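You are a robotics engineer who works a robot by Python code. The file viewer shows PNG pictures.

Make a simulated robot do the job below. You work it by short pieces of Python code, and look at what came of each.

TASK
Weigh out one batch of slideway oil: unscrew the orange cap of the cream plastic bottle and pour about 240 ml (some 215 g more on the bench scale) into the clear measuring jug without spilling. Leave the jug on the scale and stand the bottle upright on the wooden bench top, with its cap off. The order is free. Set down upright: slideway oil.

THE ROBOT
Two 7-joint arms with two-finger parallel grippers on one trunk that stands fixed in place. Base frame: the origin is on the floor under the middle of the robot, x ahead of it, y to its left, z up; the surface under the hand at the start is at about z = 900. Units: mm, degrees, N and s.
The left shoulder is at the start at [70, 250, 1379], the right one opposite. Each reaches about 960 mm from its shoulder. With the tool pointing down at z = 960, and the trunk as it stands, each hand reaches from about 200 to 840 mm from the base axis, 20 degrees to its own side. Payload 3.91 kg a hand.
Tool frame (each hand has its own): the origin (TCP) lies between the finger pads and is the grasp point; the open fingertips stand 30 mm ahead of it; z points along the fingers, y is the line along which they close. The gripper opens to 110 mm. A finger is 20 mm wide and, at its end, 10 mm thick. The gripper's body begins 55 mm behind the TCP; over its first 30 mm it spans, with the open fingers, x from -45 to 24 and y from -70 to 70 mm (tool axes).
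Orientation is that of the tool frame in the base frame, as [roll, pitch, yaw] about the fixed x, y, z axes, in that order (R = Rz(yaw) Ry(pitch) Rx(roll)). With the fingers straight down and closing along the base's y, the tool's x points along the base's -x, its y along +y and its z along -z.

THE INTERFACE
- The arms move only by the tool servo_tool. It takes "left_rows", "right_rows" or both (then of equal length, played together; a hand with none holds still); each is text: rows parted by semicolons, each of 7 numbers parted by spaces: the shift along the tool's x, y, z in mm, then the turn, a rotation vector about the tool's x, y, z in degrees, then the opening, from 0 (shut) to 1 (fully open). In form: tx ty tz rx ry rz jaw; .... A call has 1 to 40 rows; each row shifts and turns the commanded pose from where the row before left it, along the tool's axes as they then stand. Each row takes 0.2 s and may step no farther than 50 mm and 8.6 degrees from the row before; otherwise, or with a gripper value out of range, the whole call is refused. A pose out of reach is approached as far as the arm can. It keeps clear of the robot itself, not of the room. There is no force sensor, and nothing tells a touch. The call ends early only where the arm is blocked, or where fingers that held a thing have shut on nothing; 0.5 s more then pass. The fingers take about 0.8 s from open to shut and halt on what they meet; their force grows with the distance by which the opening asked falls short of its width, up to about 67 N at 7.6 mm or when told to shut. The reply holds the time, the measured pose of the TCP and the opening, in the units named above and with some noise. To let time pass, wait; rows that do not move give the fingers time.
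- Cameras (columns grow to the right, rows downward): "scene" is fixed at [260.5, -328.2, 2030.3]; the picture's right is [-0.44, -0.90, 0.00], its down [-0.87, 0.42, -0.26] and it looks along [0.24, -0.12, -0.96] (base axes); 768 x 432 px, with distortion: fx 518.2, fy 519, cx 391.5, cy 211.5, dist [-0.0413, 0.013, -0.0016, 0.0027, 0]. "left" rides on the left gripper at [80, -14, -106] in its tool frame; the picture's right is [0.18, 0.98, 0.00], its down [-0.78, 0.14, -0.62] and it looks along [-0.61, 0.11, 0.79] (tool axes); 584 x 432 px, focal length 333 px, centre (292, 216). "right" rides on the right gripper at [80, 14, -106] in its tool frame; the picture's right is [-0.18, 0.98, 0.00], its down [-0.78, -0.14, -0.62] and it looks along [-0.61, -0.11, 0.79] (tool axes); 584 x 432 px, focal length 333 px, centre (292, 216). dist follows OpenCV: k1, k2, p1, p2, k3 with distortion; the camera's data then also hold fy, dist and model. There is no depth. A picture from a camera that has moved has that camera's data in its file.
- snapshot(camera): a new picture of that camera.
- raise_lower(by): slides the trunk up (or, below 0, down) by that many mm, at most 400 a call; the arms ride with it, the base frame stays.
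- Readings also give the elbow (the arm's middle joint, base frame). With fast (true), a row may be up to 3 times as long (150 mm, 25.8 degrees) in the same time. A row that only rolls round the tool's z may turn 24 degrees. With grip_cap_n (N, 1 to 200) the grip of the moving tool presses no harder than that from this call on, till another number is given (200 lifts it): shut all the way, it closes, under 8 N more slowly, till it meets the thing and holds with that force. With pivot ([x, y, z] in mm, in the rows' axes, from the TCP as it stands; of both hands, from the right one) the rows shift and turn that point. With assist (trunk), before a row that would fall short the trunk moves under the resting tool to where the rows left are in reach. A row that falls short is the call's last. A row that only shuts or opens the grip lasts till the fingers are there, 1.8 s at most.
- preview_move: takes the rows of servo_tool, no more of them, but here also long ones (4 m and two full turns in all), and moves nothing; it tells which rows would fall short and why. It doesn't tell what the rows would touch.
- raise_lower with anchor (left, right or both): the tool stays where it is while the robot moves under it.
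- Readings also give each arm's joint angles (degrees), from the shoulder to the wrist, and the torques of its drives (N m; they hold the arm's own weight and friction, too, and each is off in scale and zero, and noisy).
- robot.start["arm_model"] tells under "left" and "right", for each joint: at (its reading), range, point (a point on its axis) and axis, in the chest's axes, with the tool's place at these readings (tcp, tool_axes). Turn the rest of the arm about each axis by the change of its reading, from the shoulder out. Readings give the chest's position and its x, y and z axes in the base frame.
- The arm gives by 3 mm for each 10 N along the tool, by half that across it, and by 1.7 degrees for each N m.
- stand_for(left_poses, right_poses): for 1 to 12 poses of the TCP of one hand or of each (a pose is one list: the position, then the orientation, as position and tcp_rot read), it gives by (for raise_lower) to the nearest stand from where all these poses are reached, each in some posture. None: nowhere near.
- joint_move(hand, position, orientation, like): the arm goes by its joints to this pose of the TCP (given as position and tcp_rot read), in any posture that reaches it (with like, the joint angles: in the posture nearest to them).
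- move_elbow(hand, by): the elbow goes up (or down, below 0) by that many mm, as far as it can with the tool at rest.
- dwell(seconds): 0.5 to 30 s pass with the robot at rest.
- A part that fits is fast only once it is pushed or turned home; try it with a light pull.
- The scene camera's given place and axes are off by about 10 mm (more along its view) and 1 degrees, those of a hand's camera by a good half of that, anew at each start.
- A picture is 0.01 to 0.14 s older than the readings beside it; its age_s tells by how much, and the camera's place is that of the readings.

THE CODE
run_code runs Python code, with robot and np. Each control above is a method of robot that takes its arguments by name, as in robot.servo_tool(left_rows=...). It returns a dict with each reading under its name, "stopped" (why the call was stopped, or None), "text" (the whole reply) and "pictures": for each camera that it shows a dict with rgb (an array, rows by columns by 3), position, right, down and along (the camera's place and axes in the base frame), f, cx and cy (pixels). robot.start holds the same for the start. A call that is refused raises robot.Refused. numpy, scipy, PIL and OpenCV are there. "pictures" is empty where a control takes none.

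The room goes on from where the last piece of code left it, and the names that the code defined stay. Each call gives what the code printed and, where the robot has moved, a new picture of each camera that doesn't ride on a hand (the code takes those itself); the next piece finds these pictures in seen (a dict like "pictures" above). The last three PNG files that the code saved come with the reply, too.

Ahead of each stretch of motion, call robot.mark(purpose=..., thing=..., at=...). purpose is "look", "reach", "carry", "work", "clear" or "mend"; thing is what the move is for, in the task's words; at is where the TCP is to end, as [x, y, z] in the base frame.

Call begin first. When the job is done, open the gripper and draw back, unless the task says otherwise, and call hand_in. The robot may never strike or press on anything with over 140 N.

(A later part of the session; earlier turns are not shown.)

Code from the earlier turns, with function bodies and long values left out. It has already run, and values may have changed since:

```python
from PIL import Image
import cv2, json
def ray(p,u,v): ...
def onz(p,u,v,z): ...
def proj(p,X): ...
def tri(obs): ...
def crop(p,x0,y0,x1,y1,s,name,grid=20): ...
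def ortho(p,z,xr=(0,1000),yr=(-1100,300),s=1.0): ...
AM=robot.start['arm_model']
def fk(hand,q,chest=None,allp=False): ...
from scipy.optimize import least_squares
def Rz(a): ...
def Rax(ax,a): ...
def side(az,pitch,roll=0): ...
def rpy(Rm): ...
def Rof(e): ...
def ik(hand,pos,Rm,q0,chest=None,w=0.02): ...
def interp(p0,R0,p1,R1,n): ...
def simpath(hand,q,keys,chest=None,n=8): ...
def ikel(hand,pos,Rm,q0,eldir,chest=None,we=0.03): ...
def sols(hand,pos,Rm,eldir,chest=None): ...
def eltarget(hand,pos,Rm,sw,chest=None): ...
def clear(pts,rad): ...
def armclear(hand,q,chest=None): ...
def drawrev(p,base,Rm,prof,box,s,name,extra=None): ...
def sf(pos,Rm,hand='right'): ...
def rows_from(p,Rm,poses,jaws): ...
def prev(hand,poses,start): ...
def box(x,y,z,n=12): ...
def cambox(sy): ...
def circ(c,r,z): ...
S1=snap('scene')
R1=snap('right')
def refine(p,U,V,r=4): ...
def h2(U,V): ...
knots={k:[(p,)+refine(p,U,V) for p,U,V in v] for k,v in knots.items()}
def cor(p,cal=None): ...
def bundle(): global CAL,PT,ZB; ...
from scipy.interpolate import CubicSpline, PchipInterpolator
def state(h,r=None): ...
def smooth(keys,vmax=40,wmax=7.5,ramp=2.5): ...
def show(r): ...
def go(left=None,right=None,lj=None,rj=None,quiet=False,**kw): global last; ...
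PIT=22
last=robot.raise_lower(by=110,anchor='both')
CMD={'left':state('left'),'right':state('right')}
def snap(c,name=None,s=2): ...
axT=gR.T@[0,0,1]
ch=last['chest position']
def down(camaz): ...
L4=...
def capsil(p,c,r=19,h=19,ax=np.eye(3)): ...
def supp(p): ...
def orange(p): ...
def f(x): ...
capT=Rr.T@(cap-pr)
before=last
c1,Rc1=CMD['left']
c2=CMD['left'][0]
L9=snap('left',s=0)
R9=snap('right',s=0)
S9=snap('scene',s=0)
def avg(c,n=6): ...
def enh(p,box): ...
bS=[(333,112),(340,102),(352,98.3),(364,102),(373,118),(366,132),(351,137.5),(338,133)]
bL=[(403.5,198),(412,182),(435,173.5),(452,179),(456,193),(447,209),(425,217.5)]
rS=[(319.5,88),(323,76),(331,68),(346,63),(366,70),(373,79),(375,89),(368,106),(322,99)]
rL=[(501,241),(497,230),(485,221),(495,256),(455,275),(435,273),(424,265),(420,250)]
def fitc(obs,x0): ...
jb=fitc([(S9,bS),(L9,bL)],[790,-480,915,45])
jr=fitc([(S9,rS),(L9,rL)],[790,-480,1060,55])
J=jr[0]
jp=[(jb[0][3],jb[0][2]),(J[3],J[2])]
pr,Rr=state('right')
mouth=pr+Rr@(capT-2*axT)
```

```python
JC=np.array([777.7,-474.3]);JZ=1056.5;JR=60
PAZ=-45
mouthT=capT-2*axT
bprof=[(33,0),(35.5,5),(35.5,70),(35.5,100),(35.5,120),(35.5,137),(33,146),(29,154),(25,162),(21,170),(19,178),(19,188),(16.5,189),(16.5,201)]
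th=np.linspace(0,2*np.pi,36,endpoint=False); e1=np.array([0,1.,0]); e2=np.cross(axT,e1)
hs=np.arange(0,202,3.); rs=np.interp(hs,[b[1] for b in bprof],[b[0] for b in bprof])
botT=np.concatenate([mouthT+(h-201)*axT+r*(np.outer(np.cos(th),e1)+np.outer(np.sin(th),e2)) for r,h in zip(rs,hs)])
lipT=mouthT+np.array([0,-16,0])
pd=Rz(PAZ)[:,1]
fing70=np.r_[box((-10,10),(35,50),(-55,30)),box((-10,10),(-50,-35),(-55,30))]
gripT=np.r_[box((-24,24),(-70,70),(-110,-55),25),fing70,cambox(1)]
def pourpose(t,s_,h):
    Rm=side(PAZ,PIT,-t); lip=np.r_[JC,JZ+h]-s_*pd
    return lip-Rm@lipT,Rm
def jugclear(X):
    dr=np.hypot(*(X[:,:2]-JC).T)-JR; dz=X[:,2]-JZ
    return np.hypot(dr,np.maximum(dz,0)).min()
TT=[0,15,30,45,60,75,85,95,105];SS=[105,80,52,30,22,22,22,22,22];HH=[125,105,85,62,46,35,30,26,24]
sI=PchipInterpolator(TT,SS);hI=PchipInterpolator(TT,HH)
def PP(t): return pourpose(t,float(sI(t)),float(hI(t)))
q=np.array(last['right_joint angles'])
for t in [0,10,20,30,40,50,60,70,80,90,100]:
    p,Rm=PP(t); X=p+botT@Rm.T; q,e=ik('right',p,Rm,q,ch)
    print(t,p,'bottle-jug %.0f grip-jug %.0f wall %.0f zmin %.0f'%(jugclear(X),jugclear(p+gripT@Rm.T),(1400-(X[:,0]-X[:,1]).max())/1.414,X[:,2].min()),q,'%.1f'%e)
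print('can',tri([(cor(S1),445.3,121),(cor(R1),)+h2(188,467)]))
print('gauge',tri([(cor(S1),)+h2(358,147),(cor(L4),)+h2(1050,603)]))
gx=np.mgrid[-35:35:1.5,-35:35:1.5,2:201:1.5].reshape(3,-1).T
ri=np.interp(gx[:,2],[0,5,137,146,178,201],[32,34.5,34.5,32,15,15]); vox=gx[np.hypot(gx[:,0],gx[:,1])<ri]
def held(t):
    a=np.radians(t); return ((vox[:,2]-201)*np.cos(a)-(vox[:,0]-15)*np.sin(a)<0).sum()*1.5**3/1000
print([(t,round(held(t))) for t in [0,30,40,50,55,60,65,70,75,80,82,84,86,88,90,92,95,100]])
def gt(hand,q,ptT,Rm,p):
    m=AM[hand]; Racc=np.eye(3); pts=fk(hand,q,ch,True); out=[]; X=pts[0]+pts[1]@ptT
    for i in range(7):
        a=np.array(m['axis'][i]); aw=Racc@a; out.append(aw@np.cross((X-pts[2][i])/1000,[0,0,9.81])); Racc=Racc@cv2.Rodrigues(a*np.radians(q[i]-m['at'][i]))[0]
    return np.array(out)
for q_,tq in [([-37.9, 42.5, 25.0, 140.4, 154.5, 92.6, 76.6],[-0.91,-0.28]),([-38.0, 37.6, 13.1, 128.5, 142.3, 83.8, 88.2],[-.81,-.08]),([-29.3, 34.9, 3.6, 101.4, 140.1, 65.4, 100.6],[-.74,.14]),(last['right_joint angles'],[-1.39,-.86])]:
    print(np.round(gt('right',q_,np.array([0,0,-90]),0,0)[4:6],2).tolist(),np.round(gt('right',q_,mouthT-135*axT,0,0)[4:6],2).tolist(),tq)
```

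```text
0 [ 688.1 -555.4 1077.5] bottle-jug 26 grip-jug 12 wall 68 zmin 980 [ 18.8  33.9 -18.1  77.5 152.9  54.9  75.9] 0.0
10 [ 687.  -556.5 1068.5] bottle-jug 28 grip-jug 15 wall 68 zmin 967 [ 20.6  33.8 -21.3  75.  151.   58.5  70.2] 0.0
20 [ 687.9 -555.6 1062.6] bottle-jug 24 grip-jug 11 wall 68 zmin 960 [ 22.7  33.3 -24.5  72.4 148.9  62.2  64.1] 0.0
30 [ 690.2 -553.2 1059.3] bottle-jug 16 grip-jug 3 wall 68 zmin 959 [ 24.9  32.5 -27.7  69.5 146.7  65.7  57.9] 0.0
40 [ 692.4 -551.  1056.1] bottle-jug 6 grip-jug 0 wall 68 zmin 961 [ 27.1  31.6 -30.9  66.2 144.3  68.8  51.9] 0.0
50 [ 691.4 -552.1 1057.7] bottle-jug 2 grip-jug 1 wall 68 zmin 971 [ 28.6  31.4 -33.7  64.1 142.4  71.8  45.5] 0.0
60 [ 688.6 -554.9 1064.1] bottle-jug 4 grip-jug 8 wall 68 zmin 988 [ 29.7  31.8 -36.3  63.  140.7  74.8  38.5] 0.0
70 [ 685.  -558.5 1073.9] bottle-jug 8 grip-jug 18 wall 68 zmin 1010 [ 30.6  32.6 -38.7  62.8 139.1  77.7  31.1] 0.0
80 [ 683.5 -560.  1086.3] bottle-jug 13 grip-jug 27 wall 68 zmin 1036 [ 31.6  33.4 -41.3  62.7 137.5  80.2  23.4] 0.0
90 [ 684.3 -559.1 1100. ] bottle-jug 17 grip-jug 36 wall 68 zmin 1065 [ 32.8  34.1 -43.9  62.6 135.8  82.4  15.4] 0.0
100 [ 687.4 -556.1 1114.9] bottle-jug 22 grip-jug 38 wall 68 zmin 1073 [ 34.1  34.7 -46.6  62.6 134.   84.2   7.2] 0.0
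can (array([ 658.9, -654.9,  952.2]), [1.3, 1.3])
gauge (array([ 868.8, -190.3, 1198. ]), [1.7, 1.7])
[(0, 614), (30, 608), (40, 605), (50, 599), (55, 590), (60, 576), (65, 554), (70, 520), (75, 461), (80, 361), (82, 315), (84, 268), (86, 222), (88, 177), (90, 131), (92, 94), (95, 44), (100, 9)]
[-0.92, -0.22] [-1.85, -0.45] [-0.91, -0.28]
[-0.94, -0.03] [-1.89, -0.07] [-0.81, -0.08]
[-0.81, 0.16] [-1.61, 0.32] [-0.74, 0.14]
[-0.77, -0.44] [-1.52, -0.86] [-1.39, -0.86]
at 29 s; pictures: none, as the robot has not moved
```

```python
TT=[0,15,30,45,60,70,80,90,105];SS=[115,92,68,47,33,28,25,24,24];HH=[140,125,106,84,60,46,36,30,25]
sI=PchipInterpolator(TT,SS);hI=PchipInterpolator(TT,HH)
for t in [0,10,20,30,40,50,60,70,75,80,85,90,100]:
    p,Rm=PP(t); X=p+botT@Rm.T
    print(t,p,'bottle-jug %.0f grip-jug %.0f zmin %.0f'%(jugclear(X),jugclear(p+gripT@Rm.T),X[:,2].min()))
CMD['right']=state('right')
rpath=smooth([CMD['right'],(np.array([595,-450,1135.]),side(-34,PIT)),PP(0)],vmax=28,ramp=3.5)
CP=np.array([500,-100.])
lpath=smooth([CMD['left'],(np.array([510,-70,1310.]),down(75)),(np.array([500,-60,1180.]),down(72)),(np.r_[CP,942],down(70))],vmax=32,ramp=3)
n=max(len(rpath),len(lpath)); rp=rpath+[rpath[-1]]*(n-len(rpath)); lp=lpath+[lpath[-1]]*(n-len(lpath))
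from scipy.spatial import cKDTree
lgT=np.r_[box((-45,24),(-70,70),(-110,-55),15),box((-10,10),(-33,33),(-55,30)),cambox(-1),box((-45,45),(-45,45),(-235,-110))]
qr=np.array(last['right_joint angles']);ql=np.array(last['left_joint angles'])
for (p,Rm),(p2,R2_) in zip(rp,lp):
    qr,e=ik('right',p,Rm,qr,ch);ql,e2_=ik('left',p2,R2_,ql,ch)
    X=p+np.r_[botT,gripT,box((-50,50),(-50,50),(-235,-110))]@Rm.T; Y=p2+lgT@R2_.T
    print(p,p2,'hands %.0f jug %.0f steel %.0f %.0f arm %.0f'%(cKDTree(X).query(Y)[0].min(),jugclear(X),clear(X,0),clear(Y,0),armclear('right',qr,ch)),ql)
print(robot.preview_move(left_rows=';'.join(rows_from(*CMD['left'],lp,[0]*n)),right_rows=';'.join(rows_from(*CMD['right'],rp,[0]*n)))['text'])
print(prev('right',rpath+[PP(t) for t in range(10,101,10)],CMD['right']))
```

```text
0 [ 681.  -562.5 1092.5] bottle-jug 36 grip-jug 28 zmin 995
10 [ 679.1 -564.3 1087.2] bottle-jug 43 grip-jug 28 zmin 986
20 [ 678.5 -565.  1083.2] bottle-jug 44 grip-jug 30 zmin 981
30 [ 678.9 -564.5 1080.3] bottle-jug 41 grip-jug 24 zmin 980
40 [ 680.  -563.5 1078.5] bottle-jug 34 grip-jug 14 zmin 983
50 [ 680.5 -563.  1077.7] bottle-jug 27 grip-jug 12 zmin 991
60 [ 680.8 -562.6 1078.1] bottle-jug 21 grip-jug 16 zmin 1002
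70 [ 680.7 -562.8 1081.7] bottle-jug 18 grip-jug 22 zmin 1018
75 [ 681.  -562.5 1085.3] bottle-jug 17 grip-jug 26 zmin 1028
80 [ 681.4 -562.1 1090. ] bottle-jug 18 grip-jug 30 zmin 1040
85 [ 682.  -561.5 1095.7] bottle-jug 19 grip-jug 34 zmin 1053
90 [ 682.9 -560.6 1102.3] bottle-jug 20 grip-jug 38 zmin 1067
100 [ 686.  -557.5 1116.3] bottle-jug 24 grip-jug 40 zmin 1075
[ 523.  -209.1 1152.9] [ 528.5 -171.7 1329.5] hands 38 jug 266 steel 43 288 arm 93 [  82.6   -6.7  -76.1   77.8 -100.5  102.7  159.3]
[ 524.6 -224.2 1152.7] [ 525.4 -151.5 1328.7] hands 61 jug 254 steel 43 290 arm 92 [  82.1   -3.8  -75.9   81.8 -100.1  103.2  160. ]
[ 527.9 -246.7 1152.3] [ 520.6 -121.3 1325.9] hands 74 jug 236 steel 42 293 arm 92 [ 81.3   0.6 -75.6  87.2 -99.7 103.7 160.5]
[ 532.8 -272.8 1151.4] [ 515.5  -91.6 1320.5] hands 105 jug 215 steel 41 296 arm 93 [ 80.3   4.9 -75.5  92.3 -99.4 103.9 160.7]
[ 538.8 -298.6 1150.1] [ 508.7  -68.3 1304.9] hands 123 jug 194 steel 40 290 arm 95 [  78.6    8.5  -76.1   96.5 -100.1  103.2  160.2]
[ 545.9 -324.2 1148.5] [ 504.8  -64.1 1274.8] hands 123 jug 174 steel 39 265 arm 98 [  76.3    9.5  -78.    97.6 -102.3  101.1  159.3]
[ 554.  -349.4 1146.5] [ 502.4  -61.9 1244.3] hands 133 jug 154 steel 48 239 arm 102 [  74.1   10.2  -80.    97.8 -104.7   98.9  158.4]
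[ 562.9 -374.4 1144.1] [ 500.8  -60.6 1213.7] hands 148 jug 135 steel 66 214 arm 105 [  71.9   10.6  -82.    97.5 -107.1   96.6  157.3]
[ 572.6 -399.  1141.5] [ 500.   -60.  1183.1] hands 160 jug 117 steel 88 191 arm 107 [  69.8   10.8  -84.    96.5 -109.5   94.2  156. ]
[ 582.9 -423.3 1138.6] [ 500.   -60.6 1152.4] hands 171 jug 100 steel 112 169 arm 110 [  67.8   10.6  -85.8   94.9 -111.8   91.7  154.9]
[ 593.8 -447.3 1135.4] [ 500.   -62.5 1121.8] hands 180 jug 85 steel 122 149 arm 112 [  65.7   10.2  -87.6   92.7 -113.9   89.2  153.7]
[ 605.8 -470.6 1131. ] [ 500.   -65.7 1091.3] hands 189 jug 71 steel 127 133 arm 113 [  63.7    9.4  -89.2   90.1 -115.9   86.6  152.5]
[ 619.8 -492.2 1124.7] [ 500.   -70.2 1060.9] hands 191 jug 59 steel 132 120 arm 112 [  61.8    8.3  -90.7   86.9 -117.7   84.   151.2]
[ 635.2 -512.5 1116.9] [ 500.   -76.  1030.8] hands 193 jug 49 steel 135 105 arm 112 [  59.8    6.9  -92.1   83.2 -119.3   81.3  149.9]
[ 651.5 -531.6 1108.3] [ 500.   -82.9 1000.9] hands 197 jug 39 steel 136 82 arm 111 [  57.9    5.1  -93.4   78.9 -120.7   78.6  148.4]
[ 666.1 -547.3 1100.5] [500.  -90.9 971.3] hands 200 jug 31 steel 137 63 arm 107 [  55.9    3.   -94.5   74.  -121.9   75.9  146.7]
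[ 676.  -557.5 1095.2] [500.  -96.9 951.7] hands 202 jug 28 steel 137 56 arm 105 [  54.6    1.4  -95.1   70.4 -122.5   74.   145.4]
[ 681.  -562.5 1092.5] [ 500. -100.  942.] hands 203 jug 28 steel 137 53 arm 104 [  53.9    0.5  -95.5   68.5 -122.8   73.   144.7]
every row is in reach
every row is in reach
at 29 s; pictures: scene
```

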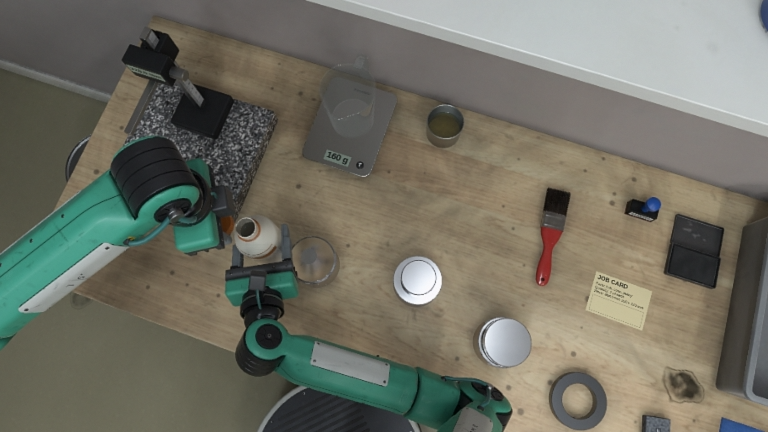

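```python
HH=[143,129,112,90,64,47,36,30,25]; hI=PchipInterpolator(TT,HH)
rpath=smooth([CMD['right'],(np.array([592,-455,1137.]),side(-34,PIT)),PP(0)],vmax=26,ramp=4)
n=max(len(rpath),len(lpath)); lp=[CMD['left']]*(n-len(lpath))+lpath
robot.mark(purpose='carry',thing='orange cap',at=[500.,-100.,927.])
go(left=lp,right=rpath)
L10=snap('left');R10=snap('right');S10=snap('scene',s=0)
```

```text
t 33.0 stopped None
left [502.8, -101.1, 940.8] [179.7, 0.2, 70.1] open 36.4 q [54.4, 1.0, -96.5, 69.7, -122.7, 72.2, 146.1] el [396.4, 238.1, 1255.3] 
    tq [21.11, -5.58, 6.97, 4.1, 0.19, 0.1, 0.12]
right [680.4, -561.8, 1094.3] [179.4, -68.0, -44.5] open 70.1 q [16.7, 35.2, -15.9, 82.1, 154.5, 56.6, 73.4] el [184.6, -477.5, 1178.3] 
    tq [19.83, 13.68, 6.68, 9.59, -1.21, -0.49, -0.05]
left dev [ 2.8 -1.1 -1.2] [-0.3 -0.2  0.1]
right dev [-0.6  0.7 -1.2] [-0.2  0.2 -0.1]
at 33 s; pictures: scene, left.png, right.png
```

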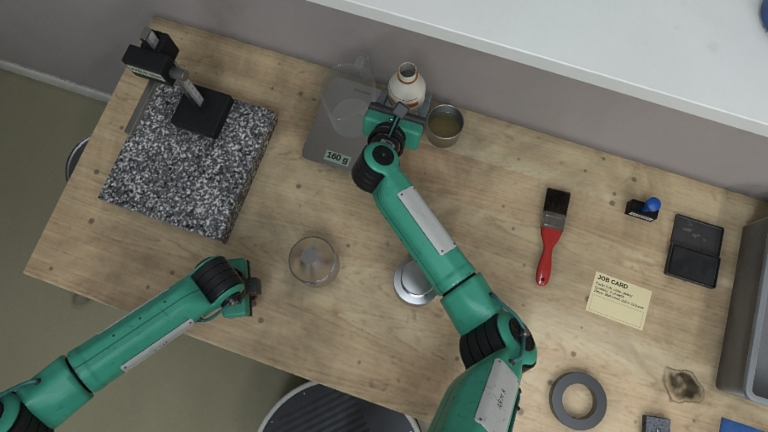

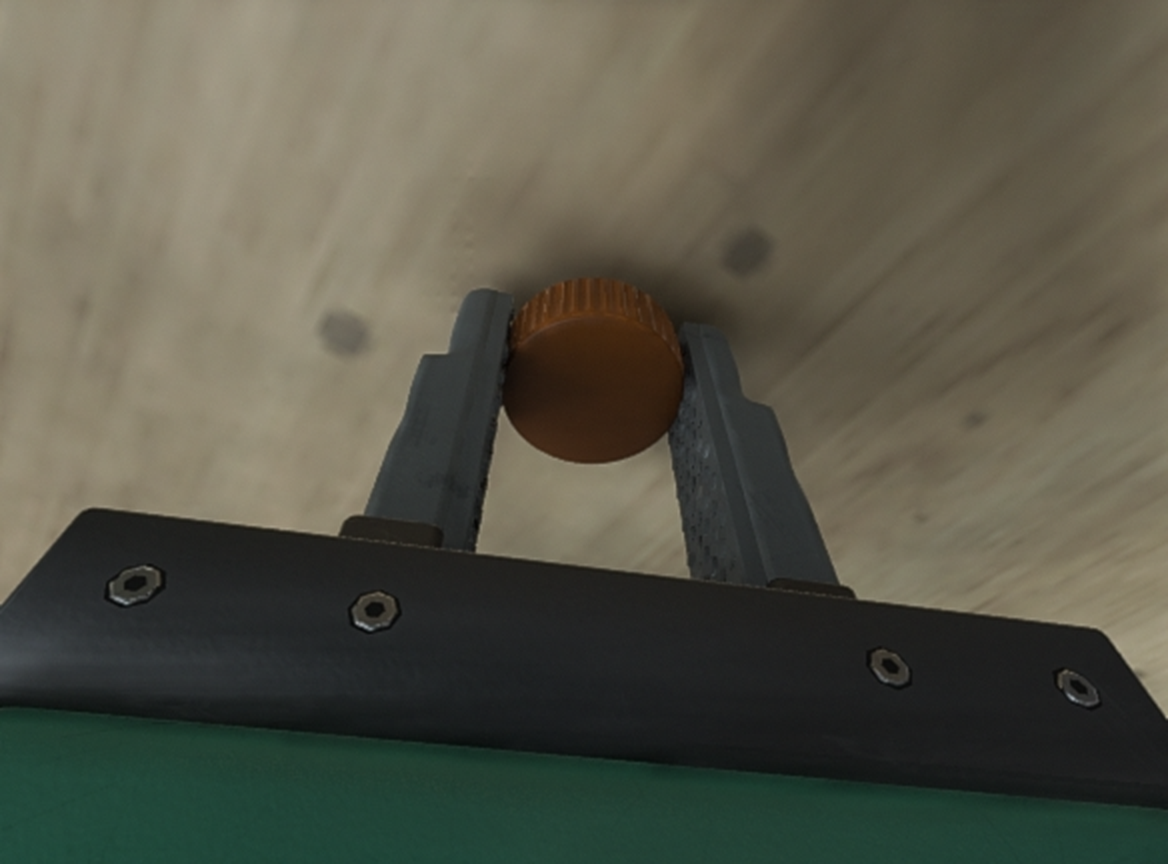

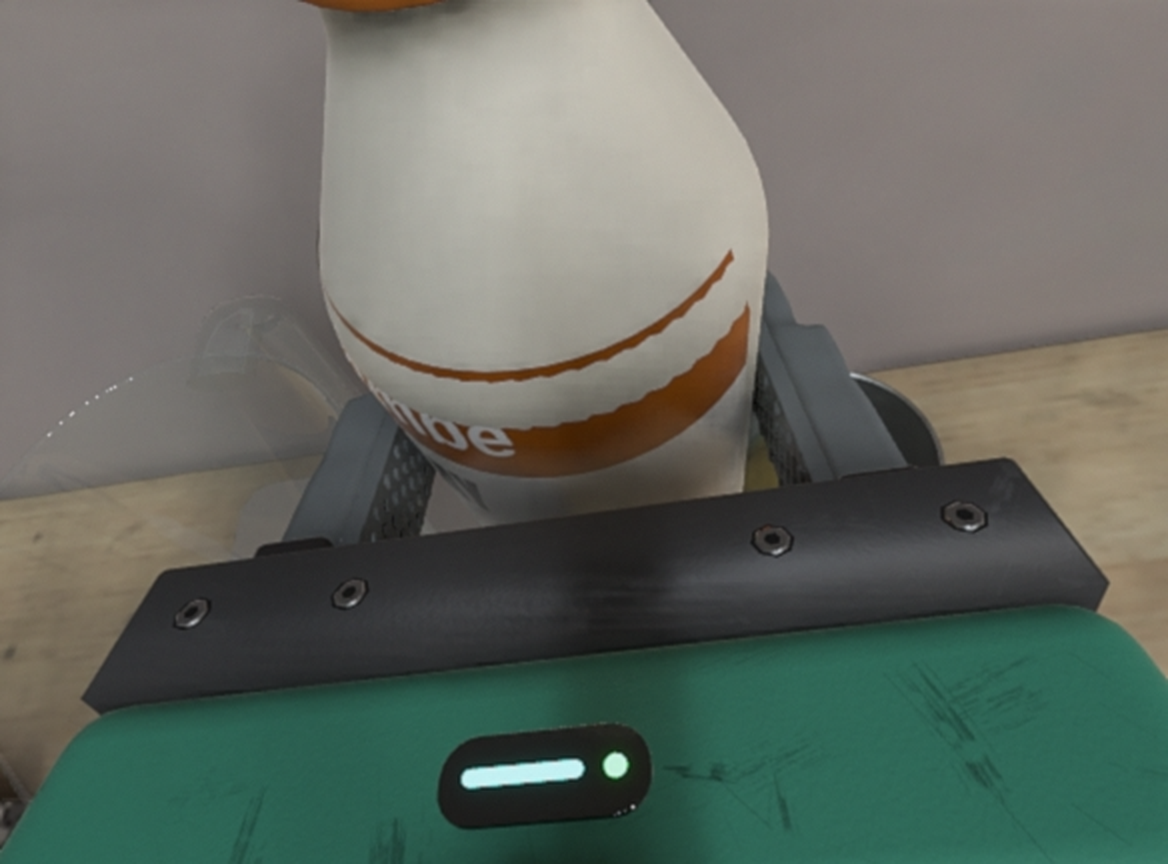

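```python
knots['G']+=[(L10,)+h2(747,251)]
knots['Q']=[(L10,)+h2(343,332),(S1,)+refine(S1,521,640)]
print(tri([(cor(o[0]),)+o[1:] for o in knots['G']]),tri([(cor(o[0]),)+o[1:] for o in knots['Q']]))
bundle()
jb=fitc([(S9,bS),(L9,bL)],[790,-480,915,45]); jr=fitc([(S9,rS),(L9,rL)],[790,-480,1060,55]); print(jb,jr)
J=jr[0];jp=[(jb[0][3],jb[0][2]),(J[3],J[2])]
drawrev(cor(enh(R10,(0,130,150,280))),[J[0],J[1],0],np.eye(3),jp,(0,120,220,320),5,'a.png')
# view pose for the left hand
def camof(p,Rm,sy=-1):
    d=dict(L10); d['position']=p+Rm@[80,14*sy,-106]
    d['right']=Rm@[0.18,0.98,0];d['down']=Rm@[-0.78,0.14,-0.62];d['along']=Rm@[-0.61,0.11,0.79]; return cor(d)
DISP=onz(cor(S1),337,158,912);print(DISP)
for vp,az,tl in [([690,-215,1215],92,22),([670,-215,1200],95,24)]:
    VR=Rax(Rz(az)[:,1],tl)@down(az); VP=np.array(vp,float); c=camof(VP,VR)
    ql,e=ik('left',VP,VR,np.array(last['left_joint angles']),ch)
    print(np.round(VR[:,2],2).tolist(),c['position'],proj(c,[DISP,np.r_[JC,JZ],np.r_[JC,JZ+70]]).tolist(),ql,e)
    print(prev('left',[(np.r_[CP,1010],down(70)),(VP,VR)],CMD['left']))
```

```text
(array([540.3, -89.6, 897.7]), [1.4, 0.3, 1.4]) (array([441.4, -94.6, 897.8]), [0.8, 0.8])
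rms 0.646412422217174 max 2.4492110227266415 ZB 896.7480170139228 +- 1.0148824339453406
scene [-3.93, -4.01, -8.96, -0.5, 0.0, 0.16]
left [-3.56, -1.3, 7.17, 0.12, 0.17, -0.08]
right [-1.14, 4.86, -6.77, -0.27, 0.06, 0.07]
T [ 662.8 -439.9  913.7]
cap [ 351.1 -638.8 1098. ]
step [ 362.  -432.9 1008.3]
cone [ 498.6 -255.6 1011.4]
sc1 [ 460.1 -230.3 1194.3]
sc2 [ 466.  -209.9 1195.3]
(array([ 776.5, -473.6,  913.1,   50. ]), np.float64(1.9967299636471623)) (array([ 777. , -473.7, 1056.5,   59.3]), np.float64(2.4212330137680524))
[ 701.  -399.7  912. ]
[0.01, -0.37, -0.93] [ 669.4 -107.9 1278.8] [[288.3521205739036, 86.60867954362902], [325.76910912620605, 217.9128639841677], [324.90564974196315, 267.78147586429935]] [  74.3  -14.7  -71.7   38.8 -103.1   74.2  140.9] 0.012318301606892354
every row is in reach
[0.04, -0.41, -0.91] [ 643.6 -107.  1260. ] [[296.7039453814608, 87.17575367082318], [330.10328817428194, 222.46338472711392], [329.07819509247406, 273.6247580291514]] [  71.   -10.7  -72.5   48.4 -105.6   71.7  148.9] 0.006560305152682103
every row is in reach
at 33 s; pictures: scene, a.png
```

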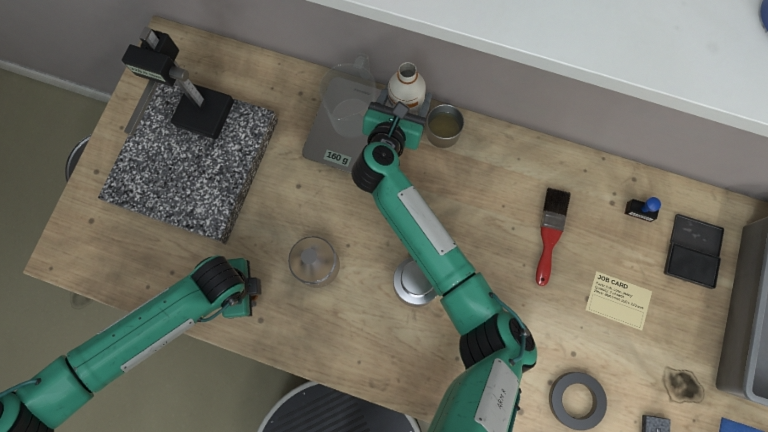

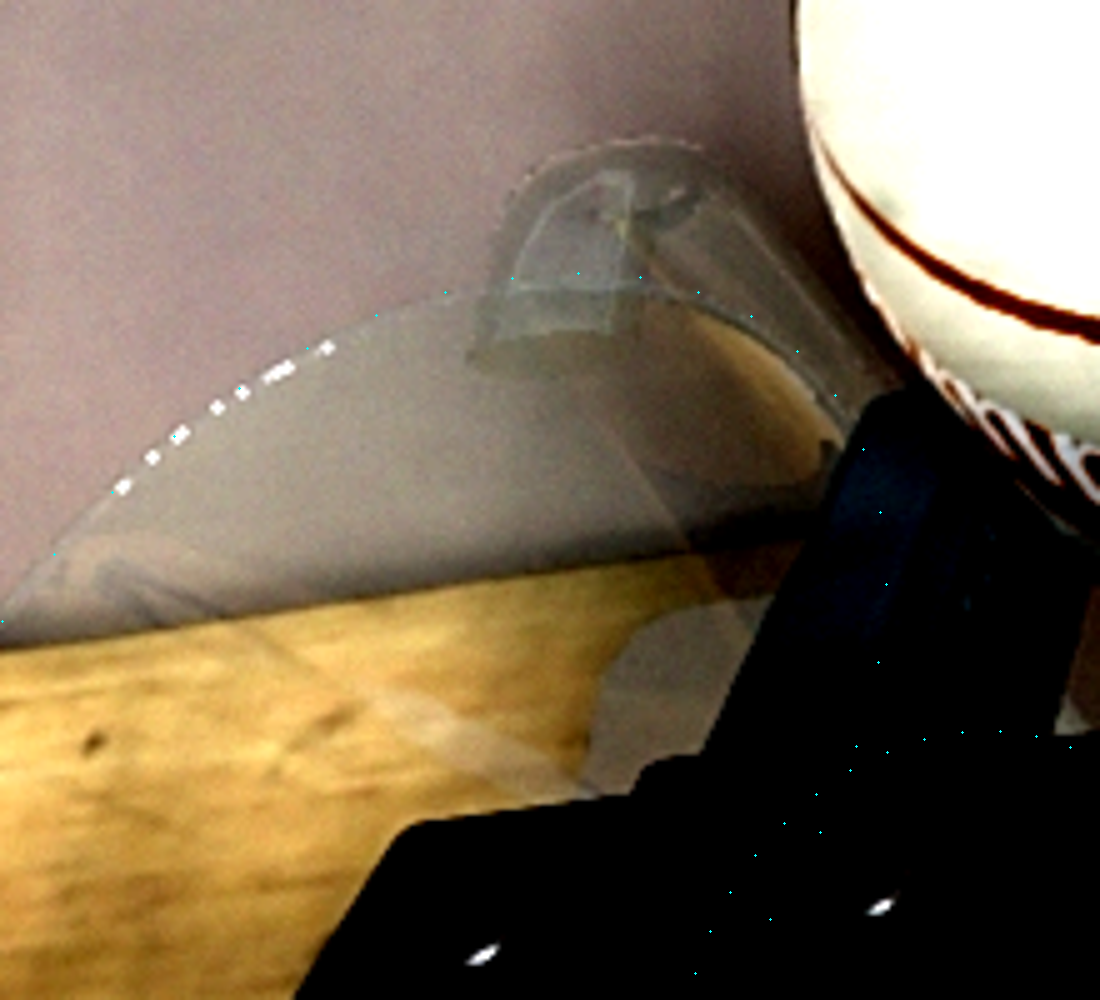

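```python
JC=np.array([777.3,-473.5])
c,Rc=CMD['left']
robot.mark(purpose='carry',thing='orange cap',at=[503.,-101.,928.])
go(left=[(c-[0,0,6],Rc),(c-[0,0,10.5],Rc),(c-[0,0,12.5],Rc)])
VP=np.array([665,-215,1208.]);VR=Rax(Rz(95)[:,1],30)@down(95)
robot.mark(purpose='clear',thing='orange cap',at=[float(v) for v in VP])
up=smooth([CMD['left'],(c+[2,0,50],Rc),(np.array([545,-120,1080.]),Rax(Rz(80)[:,1],10)@down(80)),(VP,VR)],vmax=38)
go(left=[CMD['left']]+up,lj=[0.55,0.6,0.7,0.85,1.0])
L11=snap('left');S11=snap('scene')
```

```text
t 33.8 stopped None
left [502.0, -101.3, 929.9] [179.8, 0.1, 70.1] open 36.4 q [53.6, 0.4, -96.8, 67.8, -123.0, 71.2, 145.3] el [393.1, 232.7, 1245.2] 
    tq [18.49, -6.53, 5.2, 4.08, 0.41, 0.22, 0.27]
right [680.3, -561.8, 1094.5] [179.4, -68.0, -44.4] open 70.1 q [16.7, 35.2, -15.9, 82.1, 154.5, 56.6, 73.4] el [184.6, -477.5, 1178.3] 
    tq [19.52, 13.42, 6.54, 9.09, -1.32, -0.66, 0.03]
left dev [ 2.  -1.3  0.4] [-0.2 -0.2  0.1]
t 37.0 stopped None
left [665.5, -216.0, 1207.9] [-180.0, 30.4, 94.9] open 110.0 q [68.5, -6.4, -70.3, 56.8, -105.8, 68.2, 150.8] el [439.2, 188.0, 1352.1] 
    tq [26.68, -4.97, 7.0, 4.79, 0.4, -0.31, 0.22]
right [680.4, -562.2, 1094.2] [179.4, -68.0, -44.5] open 70.1 q [16.6, 35.2, -15.9, 82.3, 154.6, 56.7, 73.4] el [182.0, -477.7, 1178.6] 
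    tq [19.1, 13.33, 6.83, 9.73, -1.29, -0.54, -0.02]
left dev [ 0.5 -1.  -0.1] [-0.4 -0.  -0.1]
at 37 s; pictures: scene, left.png, scene.png
```

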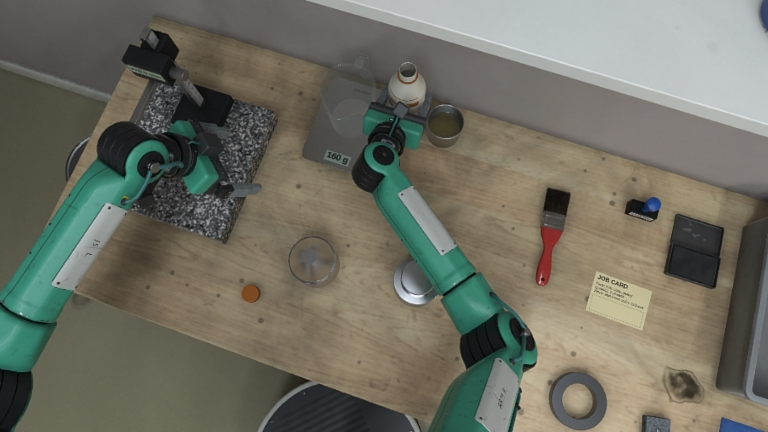

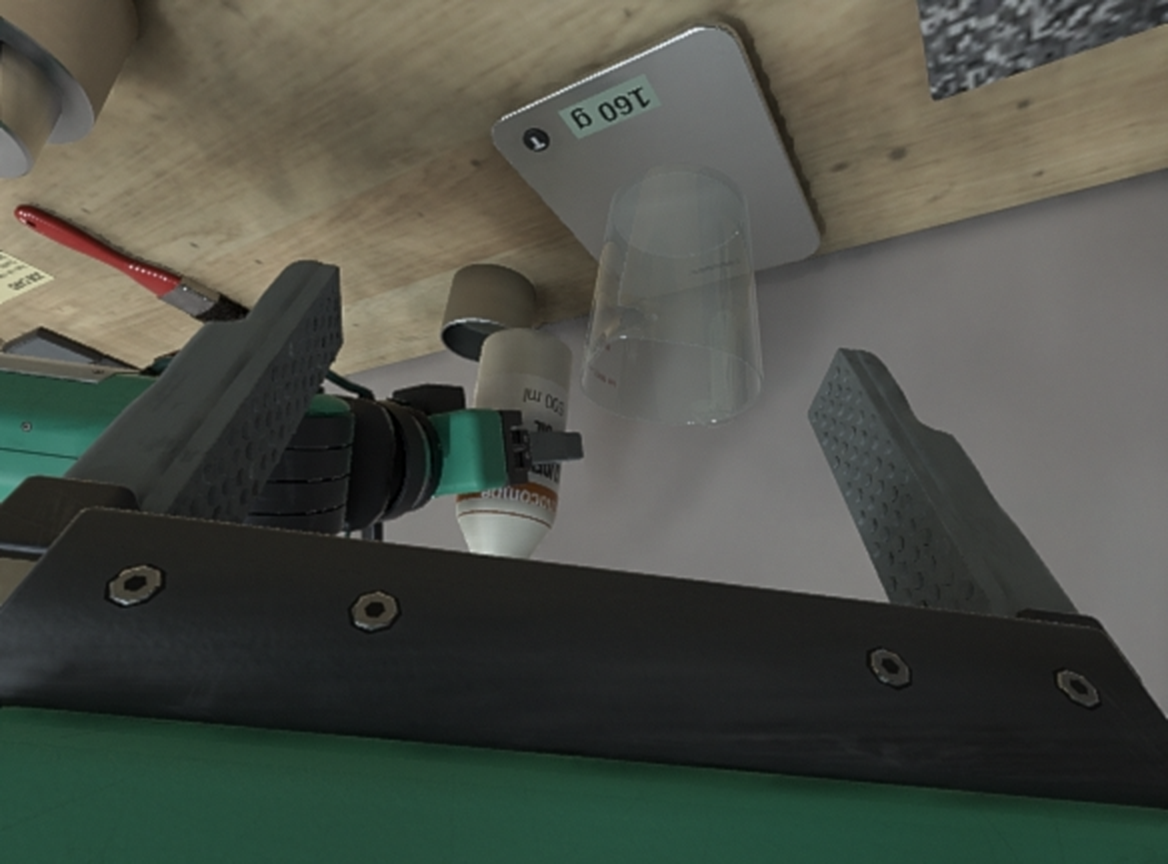

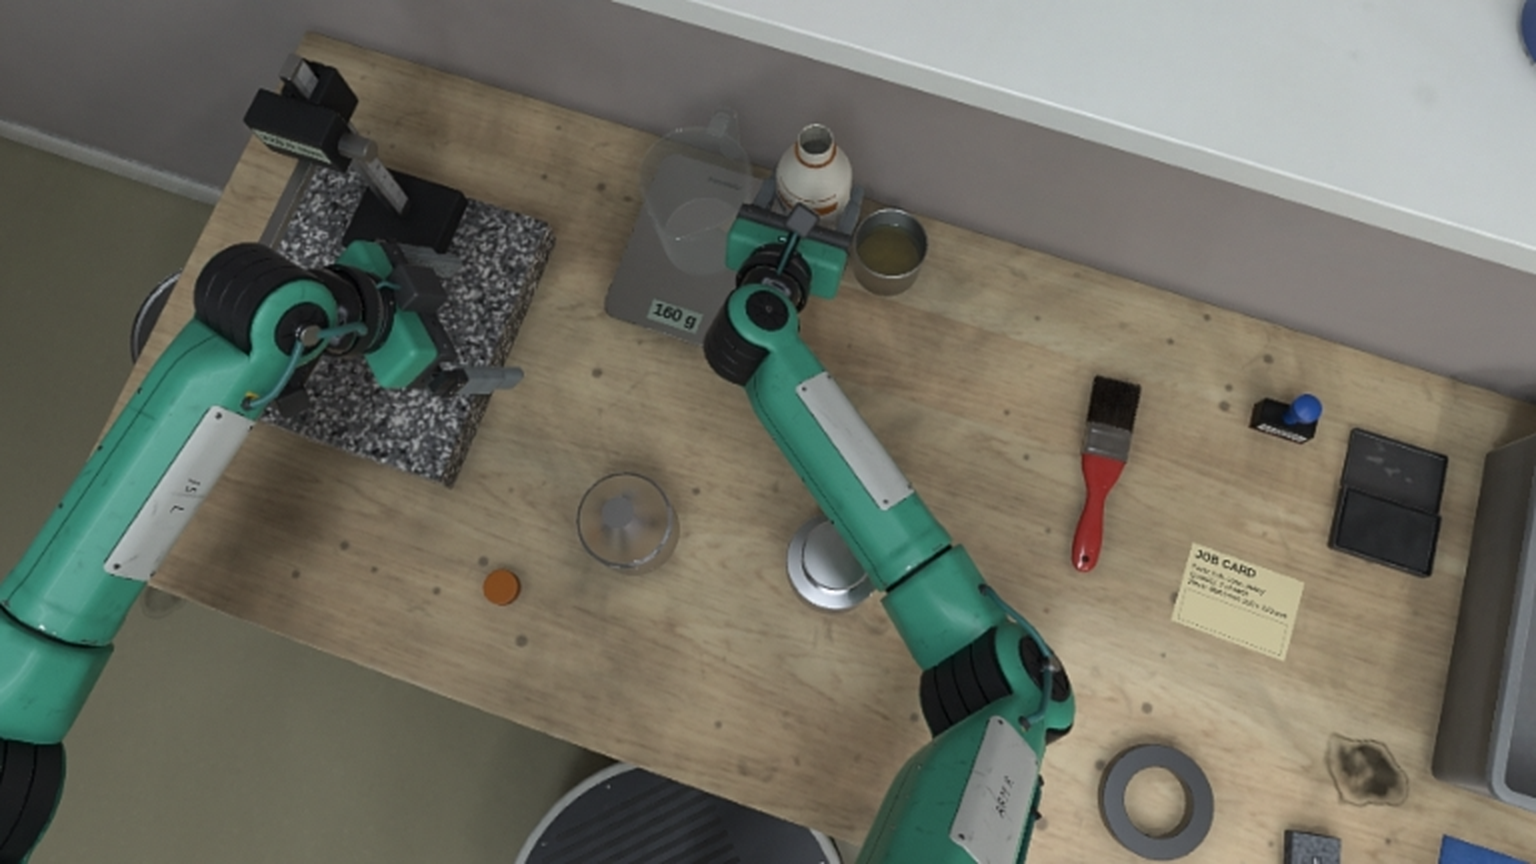

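```python
quad=np.float32([h2(660,107),h2(576,139),h2(558,110),h2(642,73)])
def disp(p):
    M=cv2.getPerspectiveTransform(quad,np.float32([[10,8],[190,8],[190,72],[10,72]])); return cv2.warpPerspective(p['rgb'],M,(200,80),flags=cv2.INTER_CUBIC)
def tilt(r=None): return float(np.degrees(np.arccos((state('right',r)[1]@axT)[2])))
LOG=[]
def look():
    p=snap('left',s=0); LOG.append((last['clock'],tilt(),p)); return p
def montage(k0,name='m.png'):
    tiles=[]
    for t,a,p in LOG[k0:]:
        j=cv2.resize(p['rgb'][70:270,270:403][::-1,::-1],(200,300),interpolation=cv2.INTER_CUBIC)
        im=np.vstack([np.zeros((22,200,3),np.uint8),disp(p),j]); cv2.putText(im,'t%.1f  %.1f deg'%(t,a),(4,16),0,0.55,(255,255,0),1); tiles.append(im)
    while len(tiles)%6 and len(tiles)>6: tiles.append(np.zeros_like(tiles[0]))
    Image.fromarray(np.vstack([np.hstack(tiles[i:i+6]) for i in range(0,len(tiles),6)])).save(name)
CMD['right']=state('right')
robot.mark(purpose='work',thing='slideway oil',at=[float(v) for v in PP(85)[0]])
ts=np.cumsum([1.5,3,4.5,5.5,5.5,5.5,5.5,5.5,5,4.5,4,3,2.5,1.5,1]);print(ts[-1]);TC=float(ts[-1])
go(right=[PP(t) for t in ts])
p=look();S12=snap('scene',s=0)
pr,Rr=state('right');print('lip',pr+Rr@lipT,tilt())
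ex=np.r_[circ(JC,59,JZ),pr+botT[-36:]@Rr.T]
drawrev(cor(p),[0,0,0],np.eye(3),[],(180,10,440,290),4,'a.png',ex);drawrev(cor(S12),[0,0,0],np.eye(3),[],(295,40,465,200),6,'b.png',ex);montage(0)
```

```text
58.0
t 40.9 stopped None
left [665.1, -215.6, 1207.5] [179.9, 30.4, 94.9] open 110.0 q [68.5, -6.3, -70.4, 57.1, -105.9, 68.2, 151.0] el [439.2, 188.0, 1352.1] 
    tq [26.6, -5.06, 6.97, 4.85, 0.47, -0.23, 0.17]
right [679.9, -562.3, 1082.9] [103.3, -29.4, 19.5] open 70.1 q [27.3, 34.8, -34.6, 70.3, 142.9, 76.9, 37.2] el [238.5, -469.4, 1197.4] 
    tq [21.91, 12.03, 6.64, 7.81, -1.68, 0.19, -0.03]
right dev [-0.6 -0.5  0.7] [0.1 0.1 0. ]
lip [ 752.4 -498.3 1124.7] 58.09160243731581
at 41 s; pictures: scene, a.png, b.png, m.png
```

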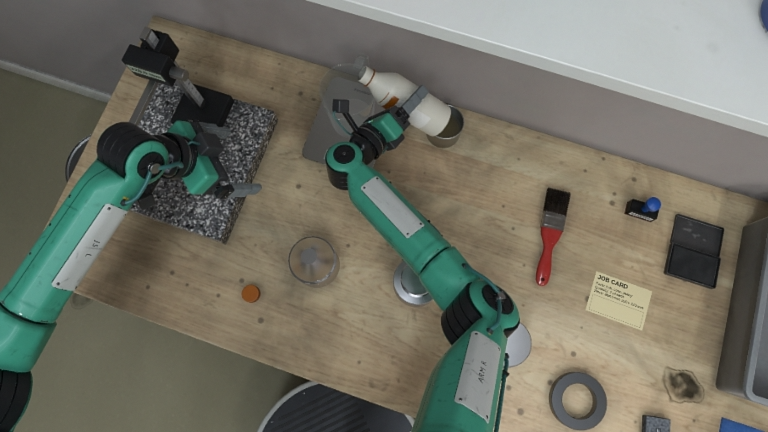

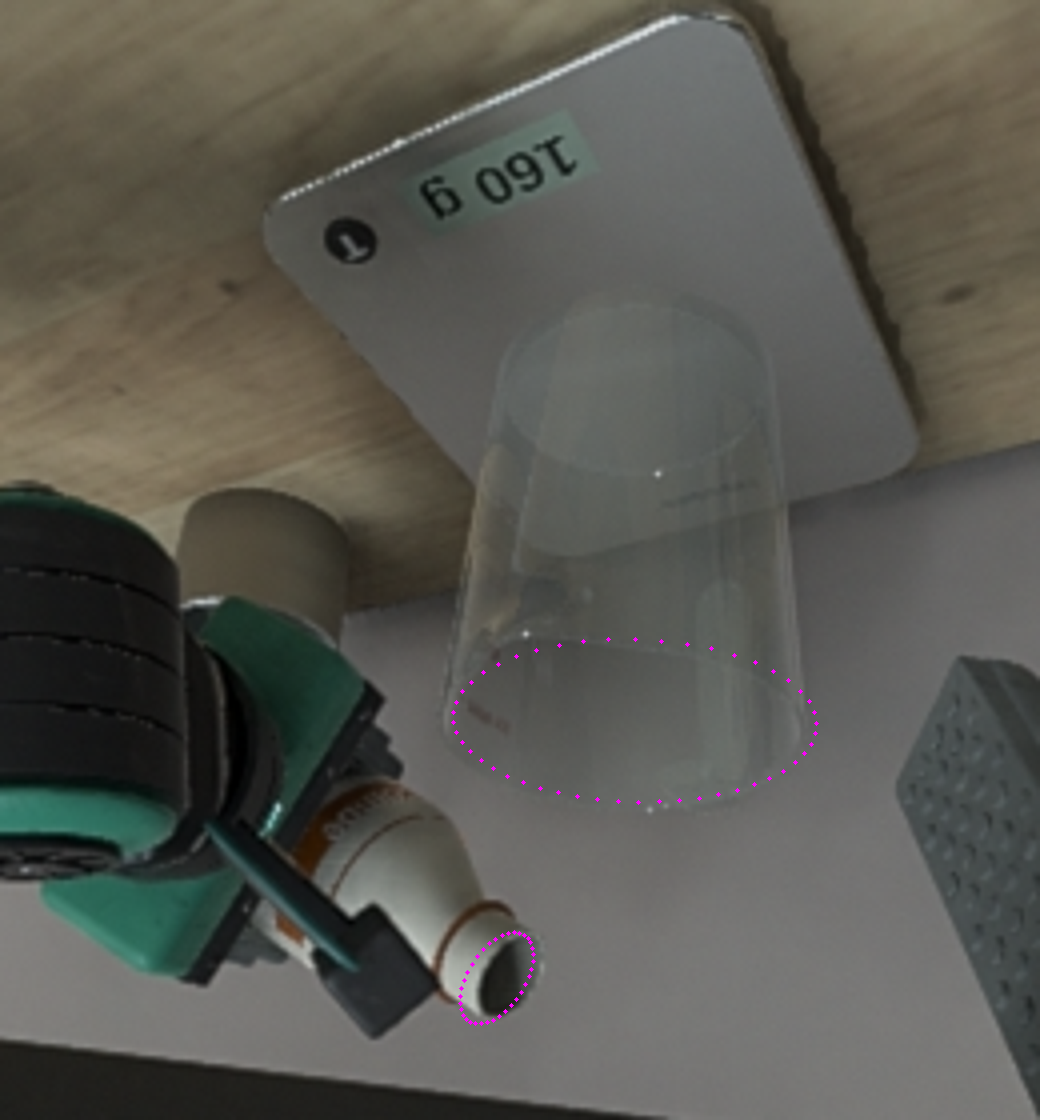

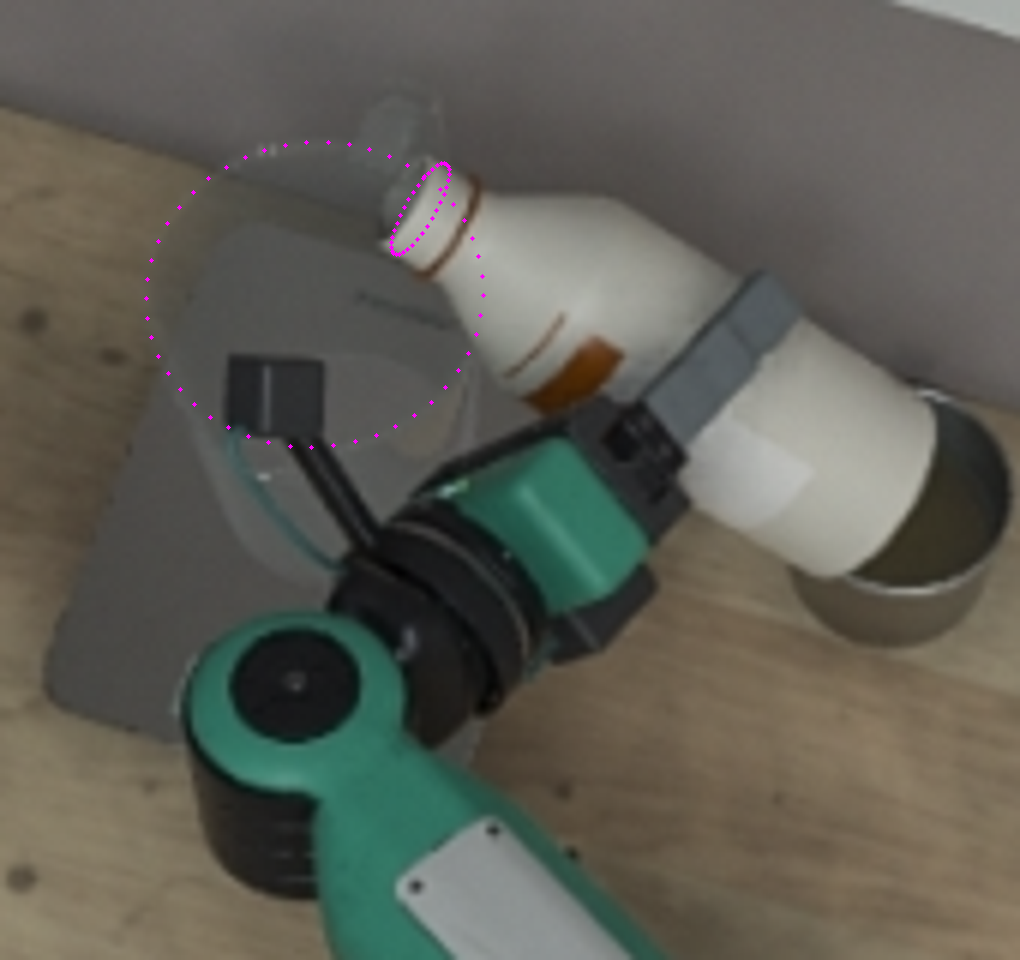

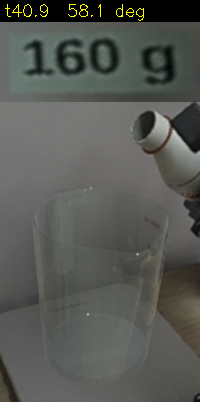

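```python
def tiltby(steps):
    global TC
    ts=TC+np.cumsum(steps); TC=float(ts[-1]); return go(right=[PP(t) for t in ts],quiet=True)
k=len(LOG)
tiltby([1,1.5,2,2,2,1.5,1.5,1,1,.8,.7,.6,.5,.5,.4]); p=look()
montage(k); crop(p,250,20,410,270,4,'a.png',0); print(TC,tilt())
```

```text
75.0 75.01951096885982
at 45 s; pictures: scene, m.png, a.png
```

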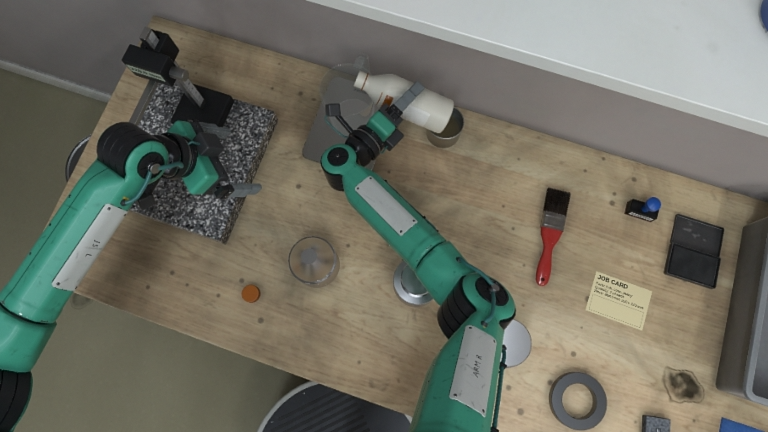

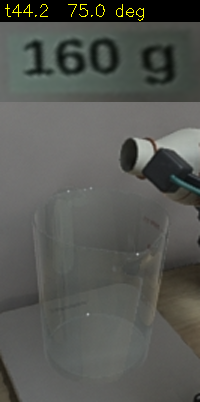

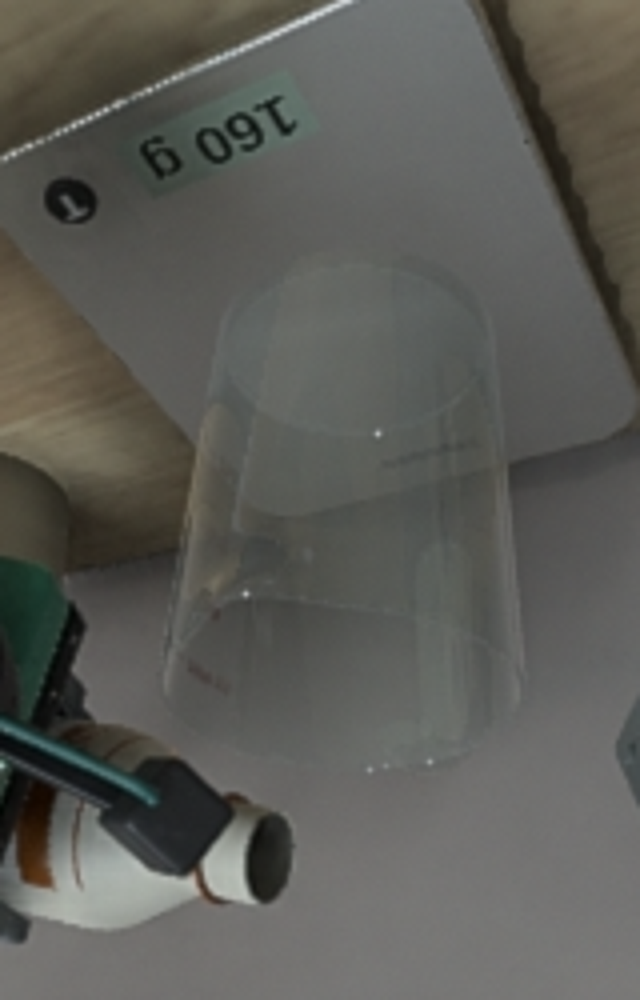

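```python
from PIL import ImageFont, ImageDraw
FONT=None
for nme in ['DejaVuSans-Bold.ttf','LiberationSans-Bold.ttf','Arial Bold.ttf']:
    try: FONT=ImageFont.truetype(nme,100); print(nme); break
    except Exception as e: pass
STK=0
if FONT is None:
    FONT=ImageFont.load_default(100); STK=3; print('default font')
def dark(p):
    gr=disp(p).astype(np.float32).mean(2)[14:68,14:186]
    bg=cv2.GaussianBlur(cv2.dilate(gr,np.ones((21,21),np.uint8)),(0,0),6); return np.clip(1-gr/bg,0,1)
def render(txt,x):
    im=Image.new('L',(420,160),0); ImageDraw.Draw(im).text((210,80),txt,font=FONT,fill=255,anchor='mm',stroke_width=STK)
    M=np.float32([[x[0],x[4],0],[x[5],x[1],0]]); M[:,2]=np.array([x[2],x[3]])-M[:,:2]@[210,80]
    return cv2.GaussianBlur(cv2.warpAffine(cv2.GaussianBlur(np.array(im,np.float32)/255,(0,0),1.5),M,(172,54)),(0,0),abs(x[6])+.1)
def nrm(a): a=a.ravel()-a.mean(); return a/np.linalg.norm(a)
from scipy.optimize import minimize
d0=np.mean([dark(snap('left',s=0)) for i in range(3)],0)
best=min((minimize(lambda x:-nrm(render('160 g',x))@nrm(d0),[sx,.45,86,22,0.01,0.01,2],method='Nelder-Mead',options={'maxfev':900}) for sx in [.48,.56]),key=lambda s:s.fun)
print(np.round(best.x,3).tolist(),best.fun)
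VALS=np.arange(150,600); TM=np.stack([nrm(render('%d g'%v,best.x)) for v in VALS])
def read(p):
    d=dark(p); sc=np.max([TM@nrm(np.roll(d,(dy,dx),(0,1))) for dx in (-2,0,2) for dy in (-2,0,2)],0); o=np.argsort(-sc)[:2]
    return int(VALS[o[0]]),round(float(sc[o[0]]),3),int(VALS[o[1]]),round(float(sc[o[1]]),3)
print([read(l[2]) for l in LOG],read(L11))
Image.fromarray((np.vstack([d0/d0.max(),render('160 g',best.x),render('375 g',best.x)])*255).astype(np.uint8)).resize((516,486)).save('a.png')
```

```text
default font
[0.623, 0.451, 82.221, 19.83, 0.023, -0.007, 1.402] -0.8331093192100525
[(156, 0.841, 150, 0.839), (156, 0.844, 150, 0.843)] (156, 0.851, 150, 0.845)
at 45 s; pictures: a.png
```

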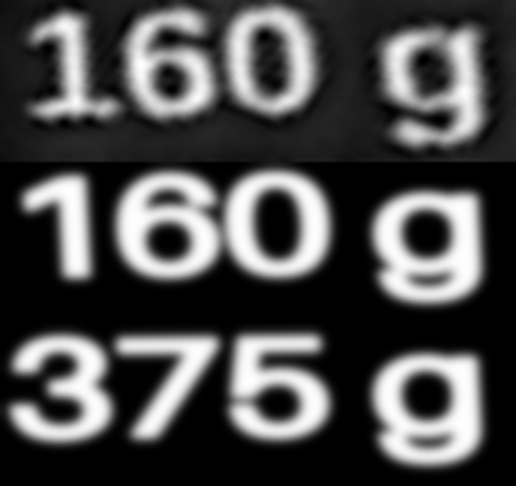

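```python
def amber(p):
    a=p['rgb'][85:235,295:380].astype(float); return int(((a[...,0]-a[...,2])>22)[:118].sum())
a0=amber(LOG[-1][2]); k=len(LOG)
for st in [[.3,.4,.5,.5,.5,.5,.4,.4],[.4]*5,[.4]*5]:
    tiltby(st); p=look(); sim=nrm(dark(p))@nrm(d0); print(TC,tilt(),sim,amber(p),a0)
    if sim<0.93 or amber(p)>a0+60: break
montage(k); crop(p,250,20,410,270,4,'a.png',0)
```

```text
78.5 78.40694174383685 0.99942946 55 2
80.5 80.33366478354722 0.8086841 0 2
at 49 s; pictures: scene, m.png, a.png
```

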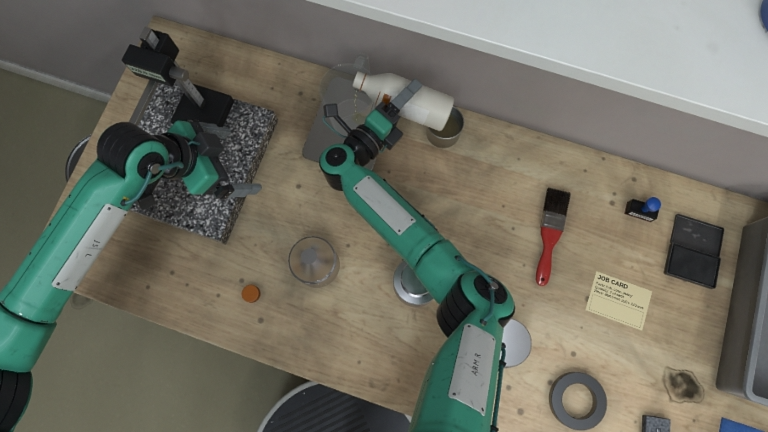

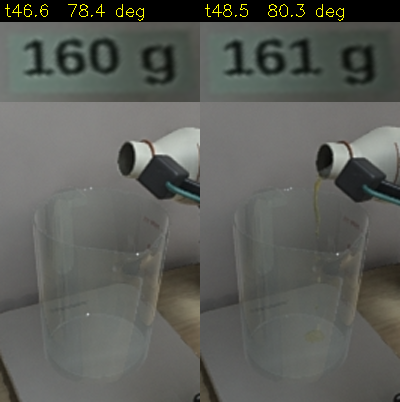

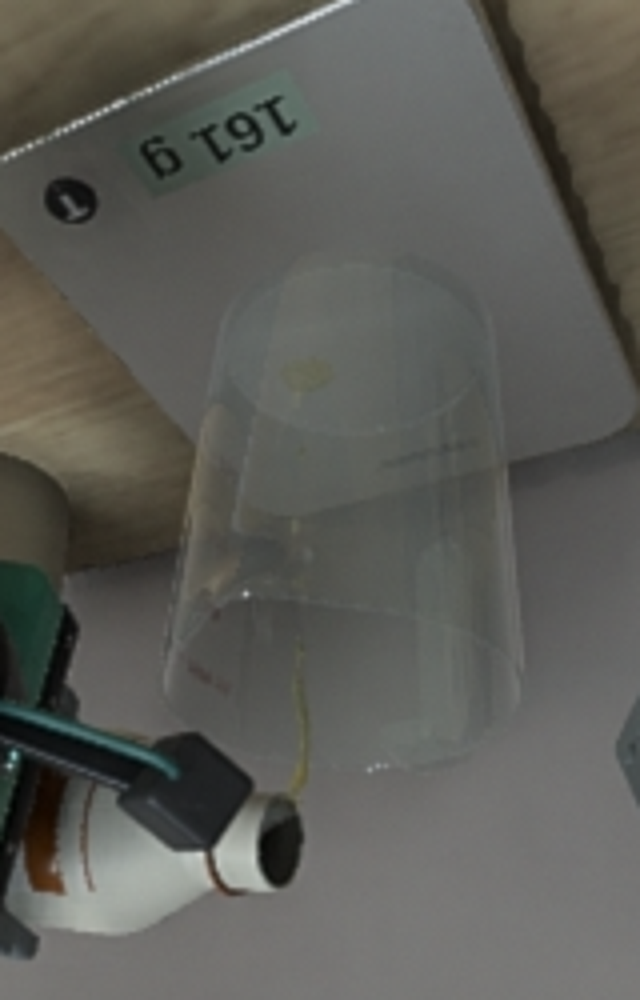

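```python
k=len(LOG)
tiltby([.3]*10); look()
tiltby([.25]*10); p=look()
montage(k); print(TC,tilt())
```

```text
86.0 85.93616005448
at 57 s; pictures: scene, m.png
```

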